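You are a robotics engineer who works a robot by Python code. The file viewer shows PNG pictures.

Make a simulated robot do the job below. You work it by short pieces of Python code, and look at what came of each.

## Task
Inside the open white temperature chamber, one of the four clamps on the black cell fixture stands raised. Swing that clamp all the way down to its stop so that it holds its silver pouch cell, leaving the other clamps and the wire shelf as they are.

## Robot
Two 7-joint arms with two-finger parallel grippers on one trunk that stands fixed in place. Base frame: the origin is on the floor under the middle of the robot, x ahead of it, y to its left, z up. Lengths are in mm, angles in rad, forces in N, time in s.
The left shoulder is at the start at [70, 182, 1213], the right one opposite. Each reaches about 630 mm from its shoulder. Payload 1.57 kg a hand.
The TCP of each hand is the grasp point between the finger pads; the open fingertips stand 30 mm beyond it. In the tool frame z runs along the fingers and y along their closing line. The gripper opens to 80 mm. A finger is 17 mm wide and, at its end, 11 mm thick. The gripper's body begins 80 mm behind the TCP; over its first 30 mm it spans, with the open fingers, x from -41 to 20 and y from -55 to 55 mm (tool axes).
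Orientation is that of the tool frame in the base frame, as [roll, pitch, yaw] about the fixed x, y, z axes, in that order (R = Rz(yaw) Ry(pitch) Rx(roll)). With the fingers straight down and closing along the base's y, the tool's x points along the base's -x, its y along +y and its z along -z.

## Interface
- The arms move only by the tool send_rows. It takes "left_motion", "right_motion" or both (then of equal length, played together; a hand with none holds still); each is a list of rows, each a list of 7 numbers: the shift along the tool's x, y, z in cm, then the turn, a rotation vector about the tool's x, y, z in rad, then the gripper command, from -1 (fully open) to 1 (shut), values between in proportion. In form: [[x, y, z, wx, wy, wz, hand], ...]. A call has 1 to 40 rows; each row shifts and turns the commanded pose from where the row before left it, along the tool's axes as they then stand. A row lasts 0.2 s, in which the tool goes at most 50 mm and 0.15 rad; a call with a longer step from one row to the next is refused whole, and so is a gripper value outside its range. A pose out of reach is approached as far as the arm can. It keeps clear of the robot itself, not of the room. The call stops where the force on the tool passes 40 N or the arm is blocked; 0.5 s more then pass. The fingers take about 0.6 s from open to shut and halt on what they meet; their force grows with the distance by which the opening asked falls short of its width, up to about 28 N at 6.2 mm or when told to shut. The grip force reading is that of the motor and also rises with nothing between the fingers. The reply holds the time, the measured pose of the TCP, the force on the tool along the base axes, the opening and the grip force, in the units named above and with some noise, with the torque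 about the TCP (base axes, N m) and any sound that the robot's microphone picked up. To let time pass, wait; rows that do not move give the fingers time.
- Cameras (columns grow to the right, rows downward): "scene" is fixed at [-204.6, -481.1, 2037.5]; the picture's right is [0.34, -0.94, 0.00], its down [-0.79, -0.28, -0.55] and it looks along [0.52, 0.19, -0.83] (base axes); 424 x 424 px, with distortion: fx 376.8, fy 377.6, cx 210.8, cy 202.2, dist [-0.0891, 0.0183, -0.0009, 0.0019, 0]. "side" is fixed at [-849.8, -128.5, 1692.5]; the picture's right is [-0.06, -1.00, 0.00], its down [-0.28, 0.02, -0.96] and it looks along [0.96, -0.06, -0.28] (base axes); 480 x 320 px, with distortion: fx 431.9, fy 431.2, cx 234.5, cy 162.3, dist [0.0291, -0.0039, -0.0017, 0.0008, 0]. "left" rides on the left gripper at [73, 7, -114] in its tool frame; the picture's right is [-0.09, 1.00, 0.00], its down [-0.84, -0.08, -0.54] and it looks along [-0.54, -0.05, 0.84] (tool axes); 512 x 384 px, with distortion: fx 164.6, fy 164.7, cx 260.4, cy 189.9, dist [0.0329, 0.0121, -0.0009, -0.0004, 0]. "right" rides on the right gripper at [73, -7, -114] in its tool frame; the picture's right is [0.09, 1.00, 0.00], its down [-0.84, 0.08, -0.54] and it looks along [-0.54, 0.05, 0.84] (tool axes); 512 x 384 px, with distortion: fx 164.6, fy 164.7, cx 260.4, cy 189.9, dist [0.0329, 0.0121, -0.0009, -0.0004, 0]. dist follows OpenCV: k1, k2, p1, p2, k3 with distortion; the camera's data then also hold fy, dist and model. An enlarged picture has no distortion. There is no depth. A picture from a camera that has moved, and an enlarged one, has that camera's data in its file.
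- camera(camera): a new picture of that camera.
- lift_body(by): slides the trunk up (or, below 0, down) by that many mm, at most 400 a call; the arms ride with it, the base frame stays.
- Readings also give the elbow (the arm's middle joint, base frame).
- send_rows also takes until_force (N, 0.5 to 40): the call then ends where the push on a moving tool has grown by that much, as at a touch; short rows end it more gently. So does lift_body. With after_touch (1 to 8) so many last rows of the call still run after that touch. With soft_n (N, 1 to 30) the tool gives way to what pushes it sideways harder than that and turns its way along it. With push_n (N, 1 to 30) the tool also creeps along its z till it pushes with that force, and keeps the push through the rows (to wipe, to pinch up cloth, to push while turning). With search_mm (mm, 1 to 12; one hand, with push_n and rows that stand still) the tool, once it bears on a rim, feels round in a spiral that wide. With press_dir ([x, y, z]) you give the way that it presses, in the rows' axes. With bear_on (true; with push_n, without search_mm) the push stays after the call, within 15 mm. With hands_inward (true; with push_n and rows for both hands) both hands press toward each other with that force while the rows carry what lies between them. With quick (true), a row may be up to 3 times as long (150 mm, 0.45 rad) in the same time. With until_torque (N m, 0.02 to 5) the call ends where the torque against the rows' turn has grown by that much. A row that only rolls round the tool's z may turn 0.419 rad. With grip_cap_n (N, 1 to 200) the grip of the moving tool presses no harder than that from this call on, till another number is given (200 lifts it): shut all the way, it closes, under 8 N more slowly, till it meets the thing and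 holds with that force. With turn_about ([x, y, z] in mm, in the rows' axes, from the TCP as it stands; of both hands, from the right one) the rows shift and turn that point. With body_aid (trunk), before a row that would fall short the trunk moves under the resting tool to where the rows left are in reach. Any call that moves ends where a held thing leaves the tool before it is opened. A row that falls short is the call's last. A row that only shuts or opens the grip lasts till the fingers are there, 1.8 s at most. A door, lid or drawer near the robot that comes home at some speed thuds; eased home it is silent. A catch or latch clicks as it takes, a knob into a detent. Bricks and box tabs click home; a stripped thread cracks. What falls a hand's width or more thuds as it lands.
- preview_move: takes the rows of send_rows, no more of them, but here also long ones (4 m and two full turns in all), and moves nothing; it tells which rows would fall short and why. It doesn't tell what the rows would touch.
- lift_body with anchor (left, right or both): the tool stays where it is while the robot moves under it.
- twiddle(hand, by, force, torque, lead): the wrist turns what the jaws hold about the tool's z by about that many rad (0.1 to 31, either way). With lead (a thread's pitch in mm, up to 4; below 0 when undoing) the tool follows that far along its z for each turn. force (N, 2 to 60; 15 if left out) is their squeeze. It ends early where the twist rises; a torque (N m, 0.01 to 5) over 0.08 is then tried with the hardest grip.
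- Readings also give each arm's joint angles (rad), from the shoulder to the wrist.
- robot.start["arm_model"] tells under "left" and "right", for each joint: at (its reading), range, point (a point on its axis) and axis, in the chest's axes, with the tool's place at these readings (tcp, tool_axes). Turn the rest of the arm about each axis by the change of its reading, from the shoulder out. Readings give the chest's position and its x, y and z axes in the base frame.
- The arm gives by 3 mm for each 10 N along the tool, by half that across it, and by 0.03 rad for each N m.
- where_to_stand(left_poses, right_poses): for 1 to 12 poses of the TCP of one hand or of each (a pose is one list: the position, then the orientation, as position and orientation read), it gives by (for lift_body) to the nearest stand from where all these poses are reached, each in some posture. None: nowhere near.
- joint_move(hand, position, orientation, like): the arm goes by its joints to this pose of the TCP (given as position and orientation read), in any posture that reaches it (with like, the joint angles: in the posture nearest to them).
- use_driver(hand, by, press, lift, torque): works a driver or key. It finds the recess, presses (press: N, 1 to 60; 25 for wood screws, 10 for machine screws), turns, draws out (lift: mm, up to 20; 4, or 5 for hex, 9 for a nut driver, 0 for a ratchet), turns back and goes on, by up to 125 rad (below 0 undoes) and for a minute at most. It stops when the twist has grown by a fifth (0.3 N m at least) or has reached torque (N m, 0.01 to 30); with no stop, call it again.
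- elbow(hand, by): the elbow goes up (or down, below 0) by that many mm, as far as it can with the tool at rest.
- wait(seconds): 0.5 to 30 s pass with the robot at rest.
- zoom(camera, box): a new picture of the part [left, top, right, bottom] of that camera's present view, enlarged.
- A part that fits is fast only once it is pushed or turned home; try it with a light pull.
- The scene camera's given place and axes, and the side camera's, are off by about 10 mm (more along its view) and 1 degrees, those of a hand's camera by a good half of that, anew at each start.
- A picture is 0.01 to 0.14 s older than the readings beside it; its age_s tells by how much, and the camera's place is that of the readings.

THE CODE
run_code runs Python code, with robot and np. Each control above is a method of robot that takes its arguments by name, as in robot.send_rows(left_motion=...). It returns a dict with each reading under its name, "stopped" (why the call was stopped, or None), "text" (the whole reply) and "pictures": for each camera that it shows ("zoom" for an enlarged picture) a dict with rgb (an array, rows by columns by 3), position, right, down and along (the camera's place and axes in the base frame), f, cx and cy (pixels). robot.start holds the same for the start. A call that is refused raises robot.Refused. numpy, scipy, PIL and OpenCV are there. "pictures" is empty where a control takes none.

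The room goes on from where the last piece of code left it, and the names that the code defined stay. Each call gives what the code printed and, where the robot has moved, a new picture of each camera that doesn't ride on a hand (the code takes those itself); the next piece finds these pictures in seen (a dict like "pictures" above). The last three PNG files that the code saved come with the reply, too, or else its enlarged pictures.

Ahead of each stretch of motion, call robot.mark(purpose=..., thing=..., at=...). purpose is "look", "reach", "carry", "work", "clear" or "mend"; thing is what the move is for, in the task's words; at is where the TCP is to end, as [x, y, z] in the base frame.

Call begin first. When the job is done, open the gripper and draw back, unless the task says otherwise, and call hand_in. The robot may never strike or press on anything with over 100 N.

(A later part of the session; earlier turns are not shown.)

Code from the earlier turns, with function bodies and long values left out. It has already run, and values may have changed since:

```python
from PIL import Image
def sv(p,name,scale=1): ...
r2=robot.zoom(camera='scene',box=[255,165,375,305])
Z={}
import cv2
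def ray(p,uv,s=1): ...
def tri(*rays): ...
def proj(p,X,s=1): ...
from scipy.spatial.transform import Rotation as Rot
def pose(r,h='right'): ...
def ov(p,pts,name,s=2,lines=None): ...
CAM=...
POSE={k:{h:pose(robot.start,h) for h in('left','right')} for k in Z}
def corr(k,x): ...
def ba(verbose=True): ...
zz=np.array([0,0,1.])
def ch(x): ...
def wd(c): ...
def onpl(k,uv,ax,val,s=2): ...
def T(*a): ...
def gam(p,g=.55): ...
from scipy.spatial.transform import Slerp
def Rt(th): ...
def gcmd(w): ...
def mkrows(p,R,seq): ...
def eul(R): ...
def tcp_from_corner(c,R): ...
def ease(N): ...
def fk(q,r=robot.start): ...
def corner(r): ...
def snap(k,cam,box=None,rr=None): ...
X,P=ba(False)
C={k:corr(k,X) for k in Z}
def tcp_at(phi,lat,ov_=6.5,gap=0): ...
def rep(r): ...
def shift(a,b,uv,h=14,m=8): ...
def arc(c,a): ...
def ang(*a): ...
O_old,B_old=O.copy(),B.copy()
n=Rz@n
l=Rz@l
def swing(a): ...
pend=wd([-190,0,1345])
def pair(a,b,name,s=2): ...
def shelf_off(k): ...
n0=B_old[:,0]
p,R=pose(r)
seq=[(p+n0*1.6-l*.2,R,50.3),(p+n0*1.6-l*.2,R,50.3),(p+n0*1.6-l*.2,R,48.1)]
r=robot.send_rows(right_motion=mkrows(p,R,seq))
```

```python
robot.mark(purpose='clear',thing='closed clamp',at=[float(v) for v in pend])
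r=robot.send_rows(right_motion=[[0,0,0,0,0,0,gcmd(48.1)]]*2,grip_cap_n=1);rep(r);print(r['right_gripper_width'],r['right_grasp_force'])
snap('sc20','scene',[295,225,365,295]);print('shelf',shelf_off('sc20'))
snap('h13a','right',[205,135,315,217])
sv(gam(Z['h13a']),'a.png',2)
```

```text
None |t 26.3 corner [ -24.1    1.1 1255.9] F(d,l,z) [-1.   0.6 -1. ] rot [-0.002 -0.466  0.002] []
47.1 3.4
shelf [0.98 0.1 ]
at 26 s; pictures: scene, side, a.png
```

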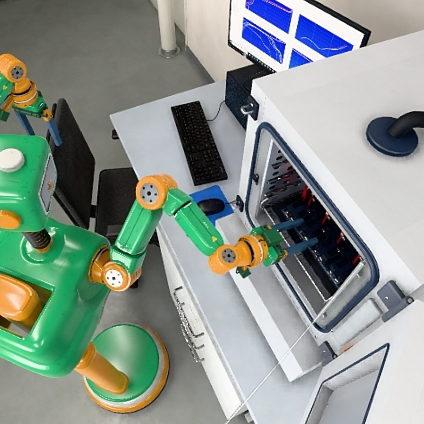

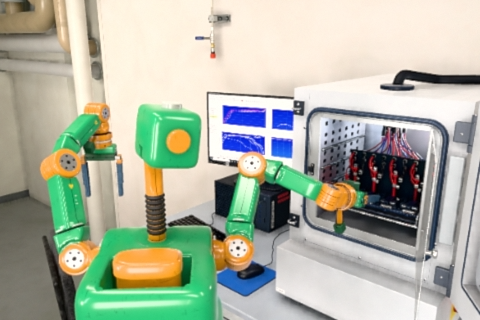

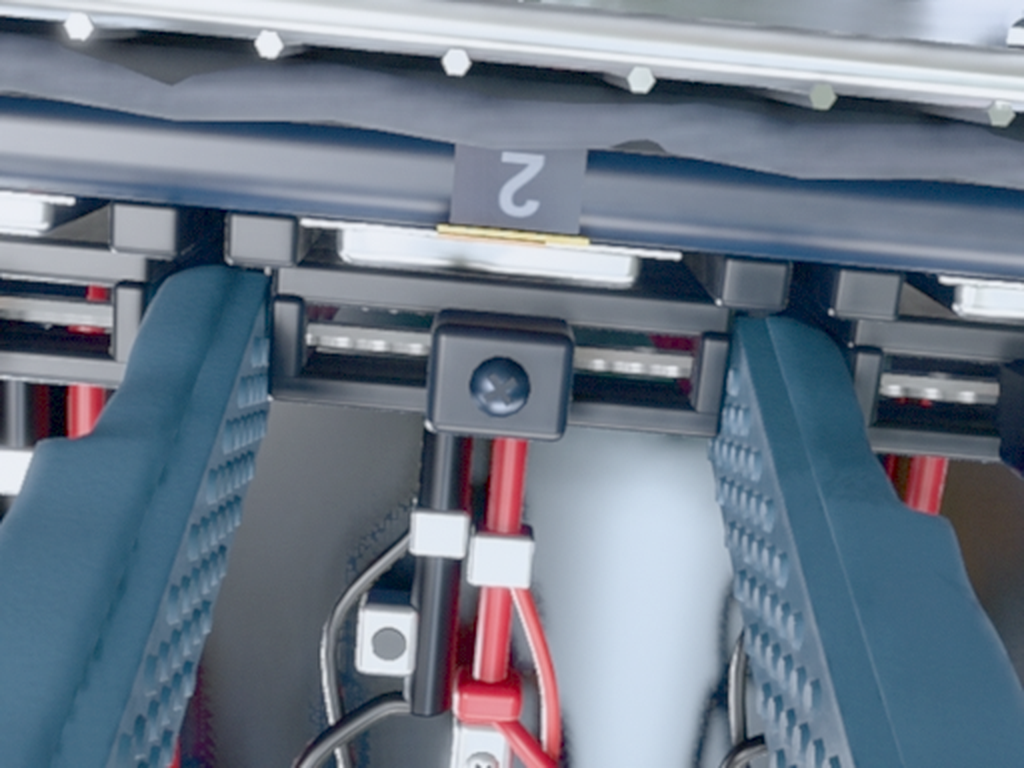

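```python
r=robot.send_rows(right_motion=[[0,0,0,0,0,0,gcmd(43)]],grip_cap_n=1);rep(r);print(r['right_gripper_width'],r['right_grasp_force'])
```

```text
None |t 27.4 corner [ -23.9    1.1 1256.1] F(d,l,z) [0.2 0.6 0.5] rot [-0.003 -0.466  0.002] []
47.1 2.4
at 27 s; pictures: scene, side
```

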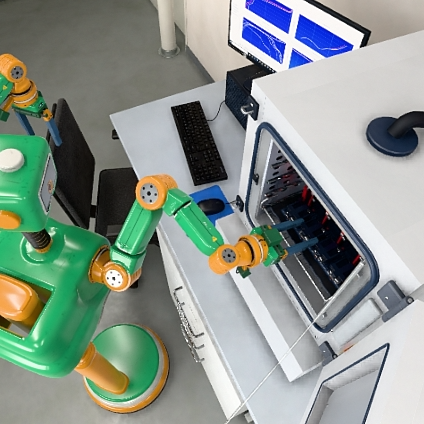

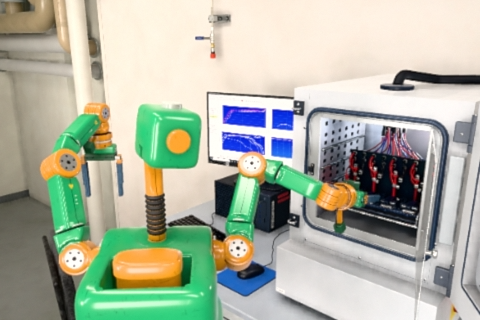

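```python
r=robot.send_rows(right_motion=[[0,0,0,0,0,0,gcmd(48.3)]]);rep(r);print(r['right_gripper_width'],r['right_grasp_force'])
snap('h14a','right',[205,135,315,217])
sv(gam(Z['h14a']),'a.png',2)
```

```text
None |t 28.3 corner [ -24.2    1.7 1255.8] F(d,l,z) [-0.8  0.5 -0.7] rot [-0.003 -0.464 -0.   ] []
47.5 0.7
at 28 s; pictures: scene, side, a.png
```

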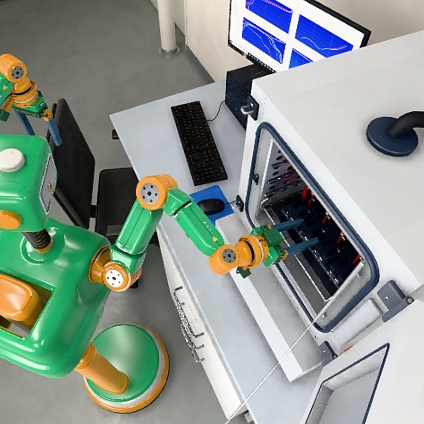

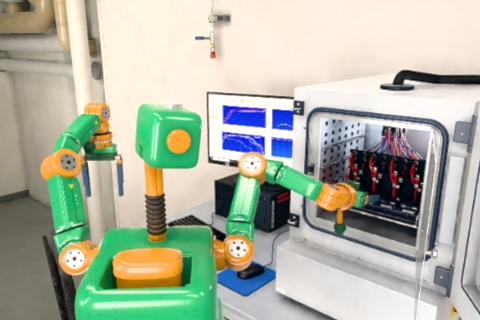

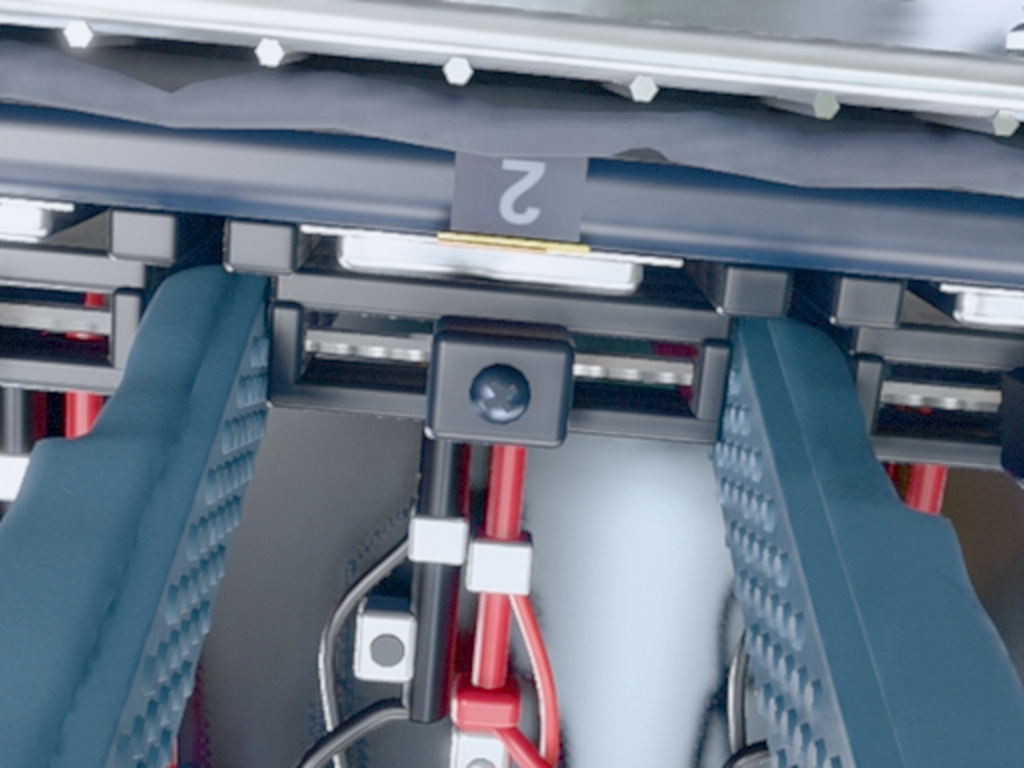

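```python
p,R=pose(r)
robot.mark(purpose='clear',thing='closed clamp',at=[float(v) for v in pend])
seq=[(p-n*d+zz*z,R,48.3) for d,z in((2.5,.4),(5,.7))]
r=robot.send_rows(right_motion=mkrows(p,R,seq));rep(r);print(r['right_gripper_width'],r['right_grasp_force'])
snap('sc21','scene',[295,225,365,295]);so=shelf_off('sc21');print('shelf',so)
if so[1]>-1.0:
    p,R=pose(r)
    seq=[(p-n*d+zz*z,R,48.3) for d,z in((4,.3),(9,.6),(16,1.2))]
    r=robot.send_rows(right_motion=mkrows(p,R,seq));rep(r);print(r['right_gripper_width'],r['right_grasp_force'])
    snap('sc21','scene',[295,225,365,295]);so=shelf_off('sc21');print('shelf',so)
snap('h15a','right',[180,110,340,230]);snap('sc22','scene',[280,195,350,265])
sv(gam(Z['h15a']),'a.png',2);sv(gam(Z['sc22']),'c.png',2)
```

```text
None |t 29.1 corner [ -29.7    1.7 1256.2] F(d,l,z) [-0.1  1.2 -0.6] rot [-0.003 -0.464 -0.   ] []
47.5 0.1
shelf [0.98 0.1 ]
None |t 30.2 corner [ -44.2    0.7 1256.8] F(d,l,z) [ 0.2 -0.4  0.3] rot [-0.003 -0.466 -0.   ] []
47.2 0.0
shelf [0.99 0.  ]
at 30 s; pictures: scene, side, a.png, c.png
```

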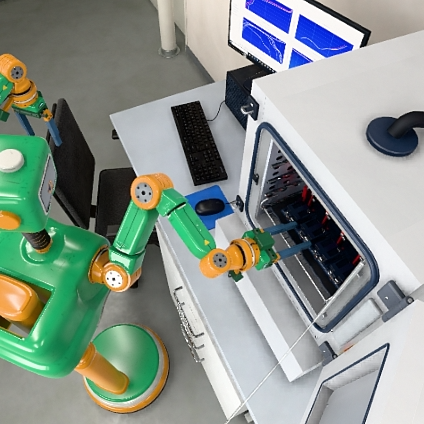

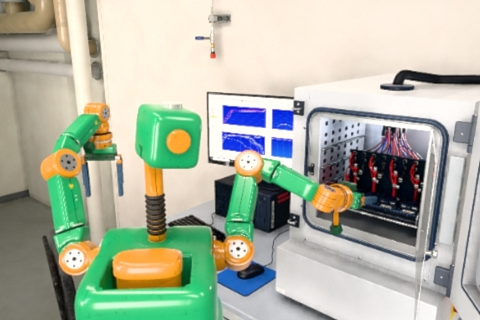

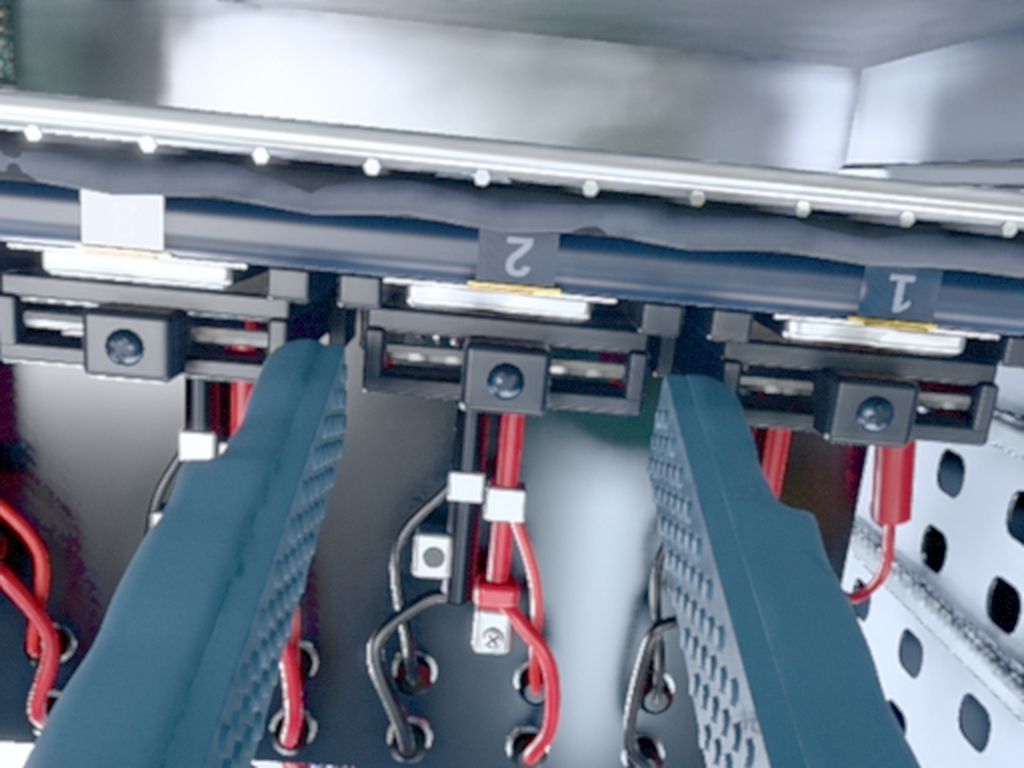

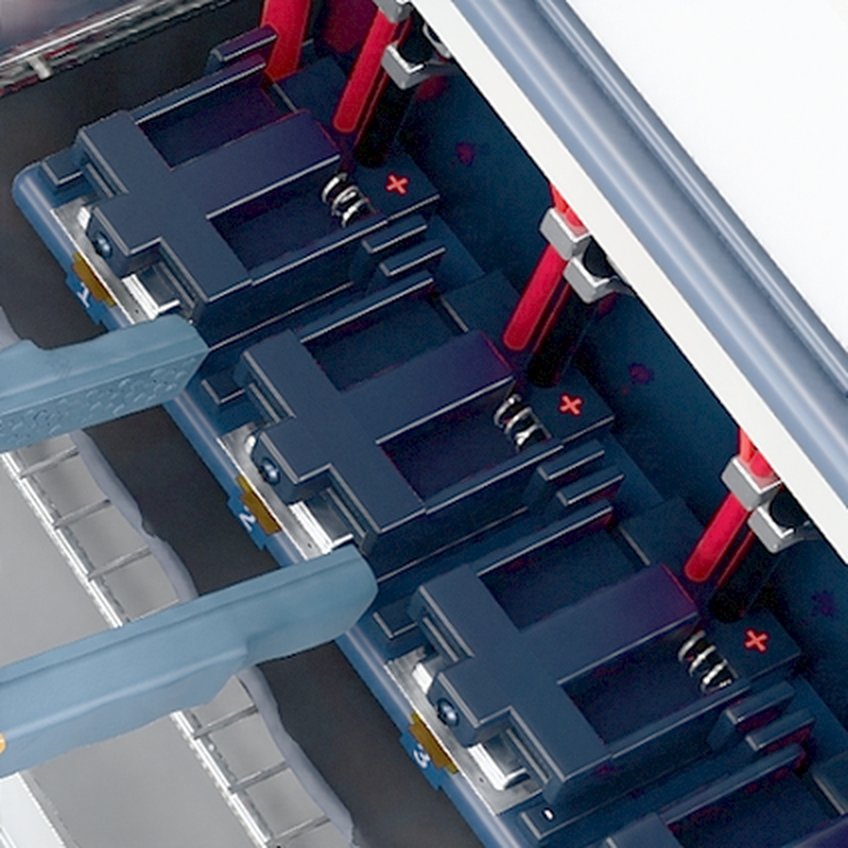

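```python
p,R=pose(r);pend=wd([-175,0,1325]);Re=Rt(38);sl3=Slerp([0,1],Rot.from_matrix([R,Re]))
seq=[(p+(pend-p)*s,sl3(s).as_matrix(),48.3 if i<3 else 80) for i,s in enumerate(ease(8))]
rows=mkrows(p,R,seq);pv=robot.preview_move(right_motion=rows)['text'];print(pv);assert 'every row' in pv
robot.mark(purpose='clear',thing='temperature chamber',at=[float(v) for v in pend])
r=robot.send_rows(right_motion=rows,grip_cap_n=200);rep(r);print(r['right_gripper_width'])
snap('sc23','scene',[295,225,365,295]);print('shelf',shelf_off('sc23'))
snap('sc24','scene',[255,165,375,305]);snap('side19','side',[345,170,425,224]);snap('H9','right')
u,v=proj(C['H9'],wd([-30,-25,1260]))[0];snap('h16','right',[int(u-105),max(0,int(v-70)),int(u+105),max(0,int(v-70))+150])
print('fixture',(onpl('sc22',(570,405),2,1262)-onpl('sc8',(552,386),2,1262)).round(1))
pair('sc0','sc24','a.png');sv(gam(Z['side19']),'b.png',2);sv(gam(Z['h16']),'c.png',2)
```

```text
every row is in reach
None |t 32.2 corner [-157.6    0.1 1299.6] F(d,l,z) [-0.3 -0.7  0.9] rot [ 0.    -0.07   0.004] []
80.2
shelf [0.99 0.  ]
fixture [ 0.6 -5.2  0. ]
at 32 s; pictures: scene, side, a.png, b.png, c.png
```

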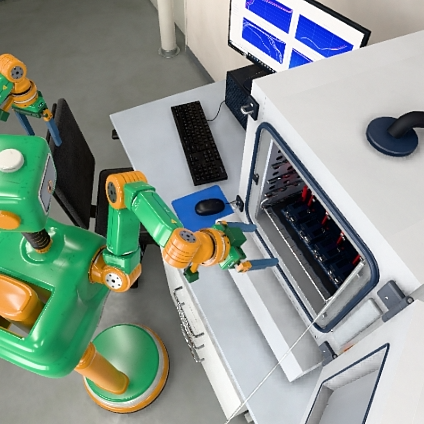

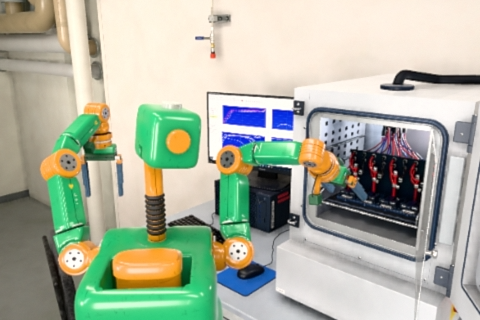

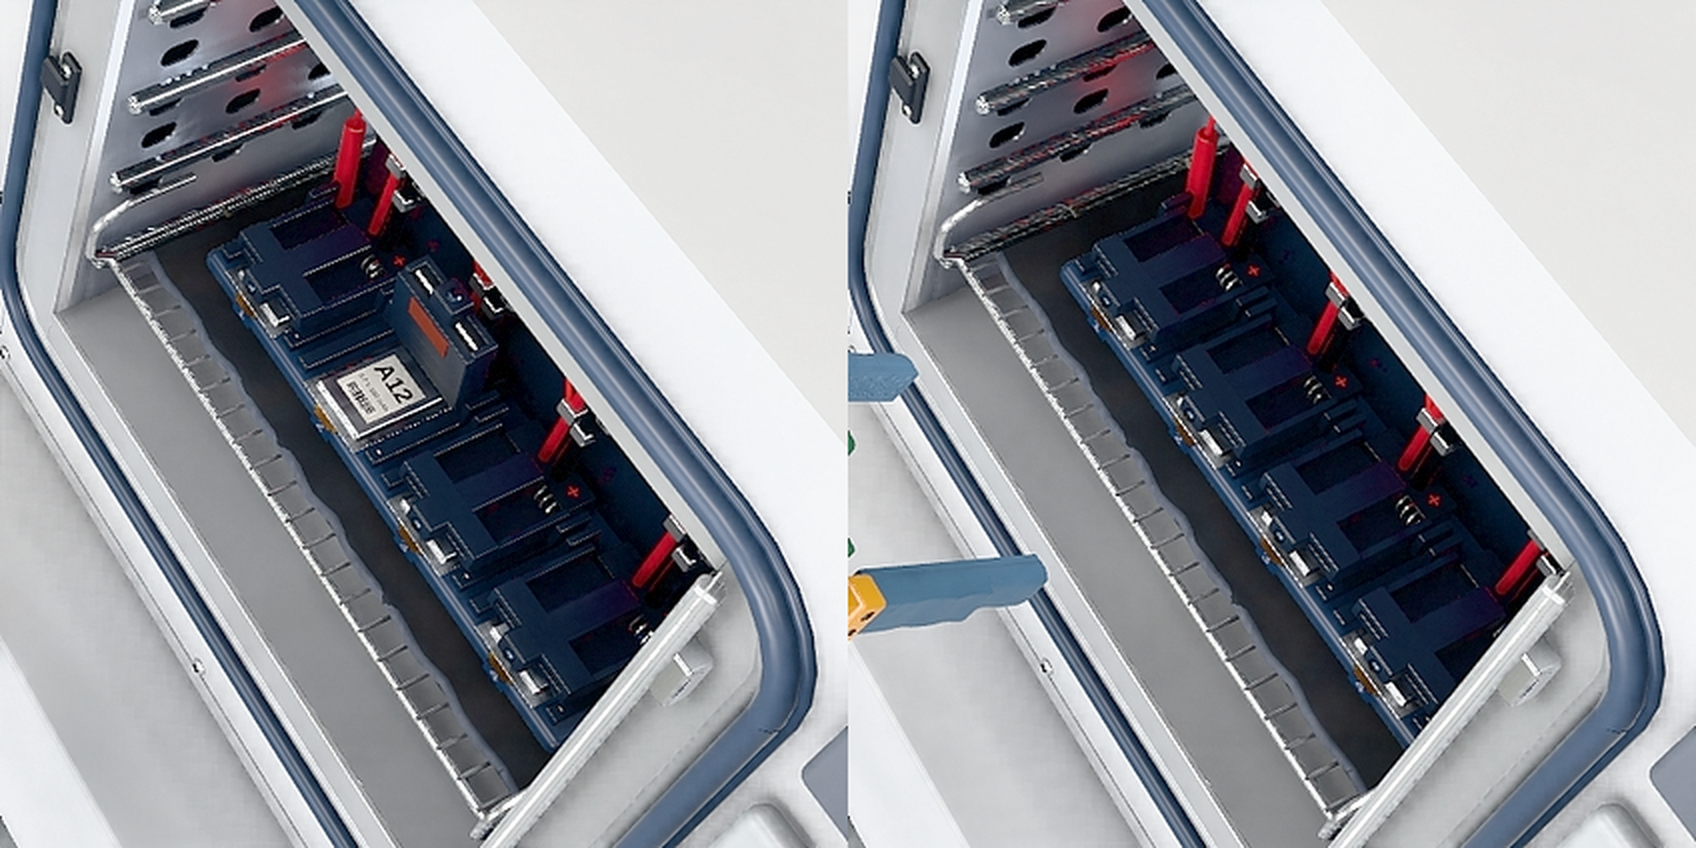

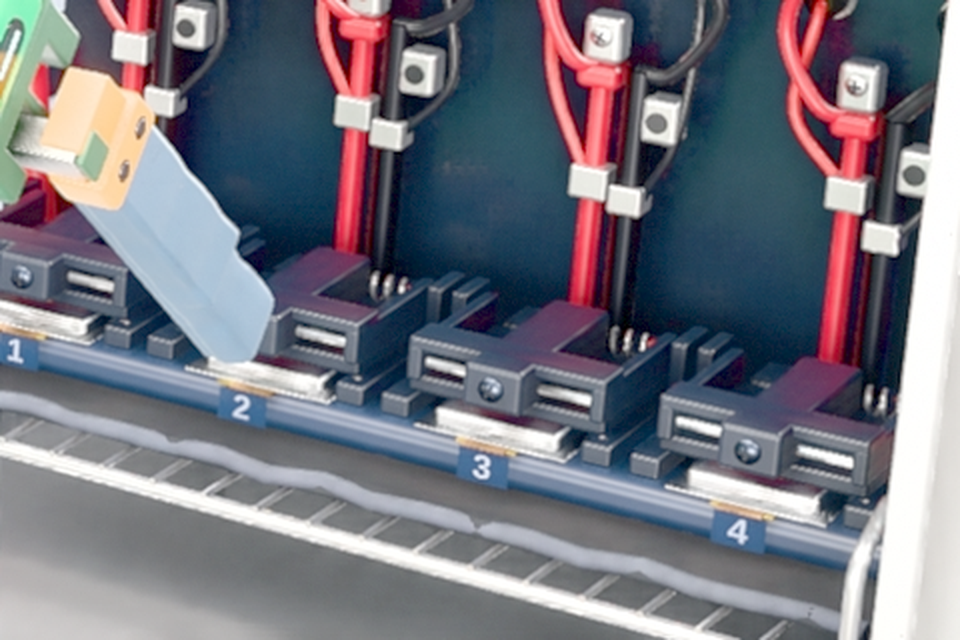

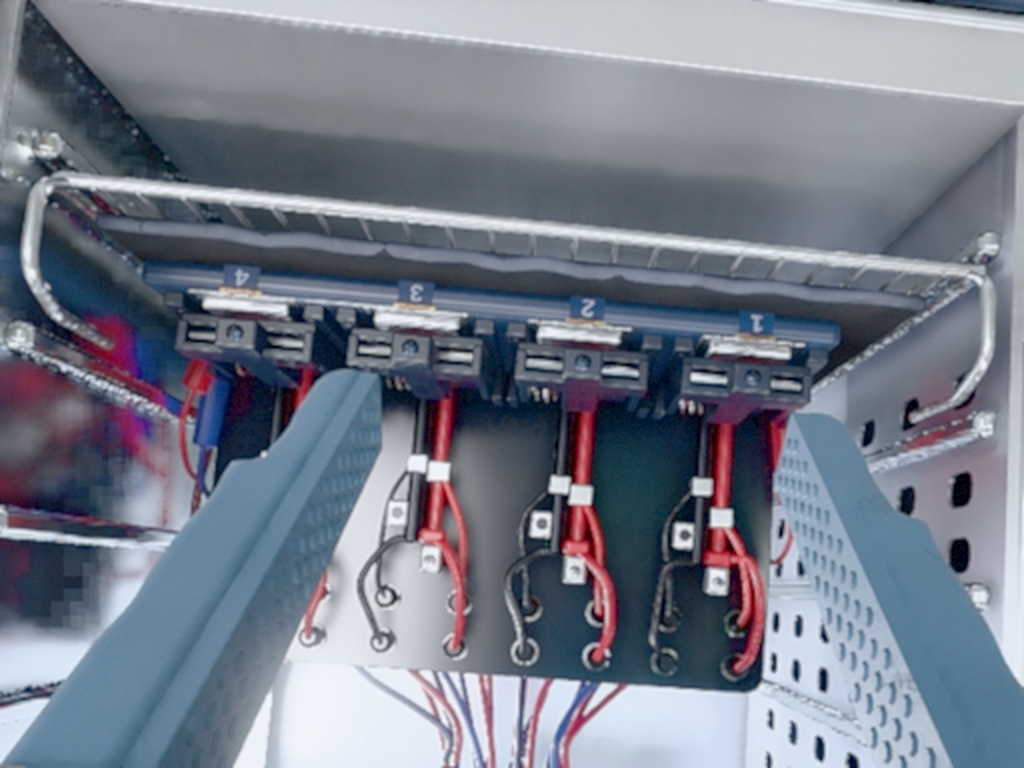

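Request:
hand_in()

```text
Handed in.
```

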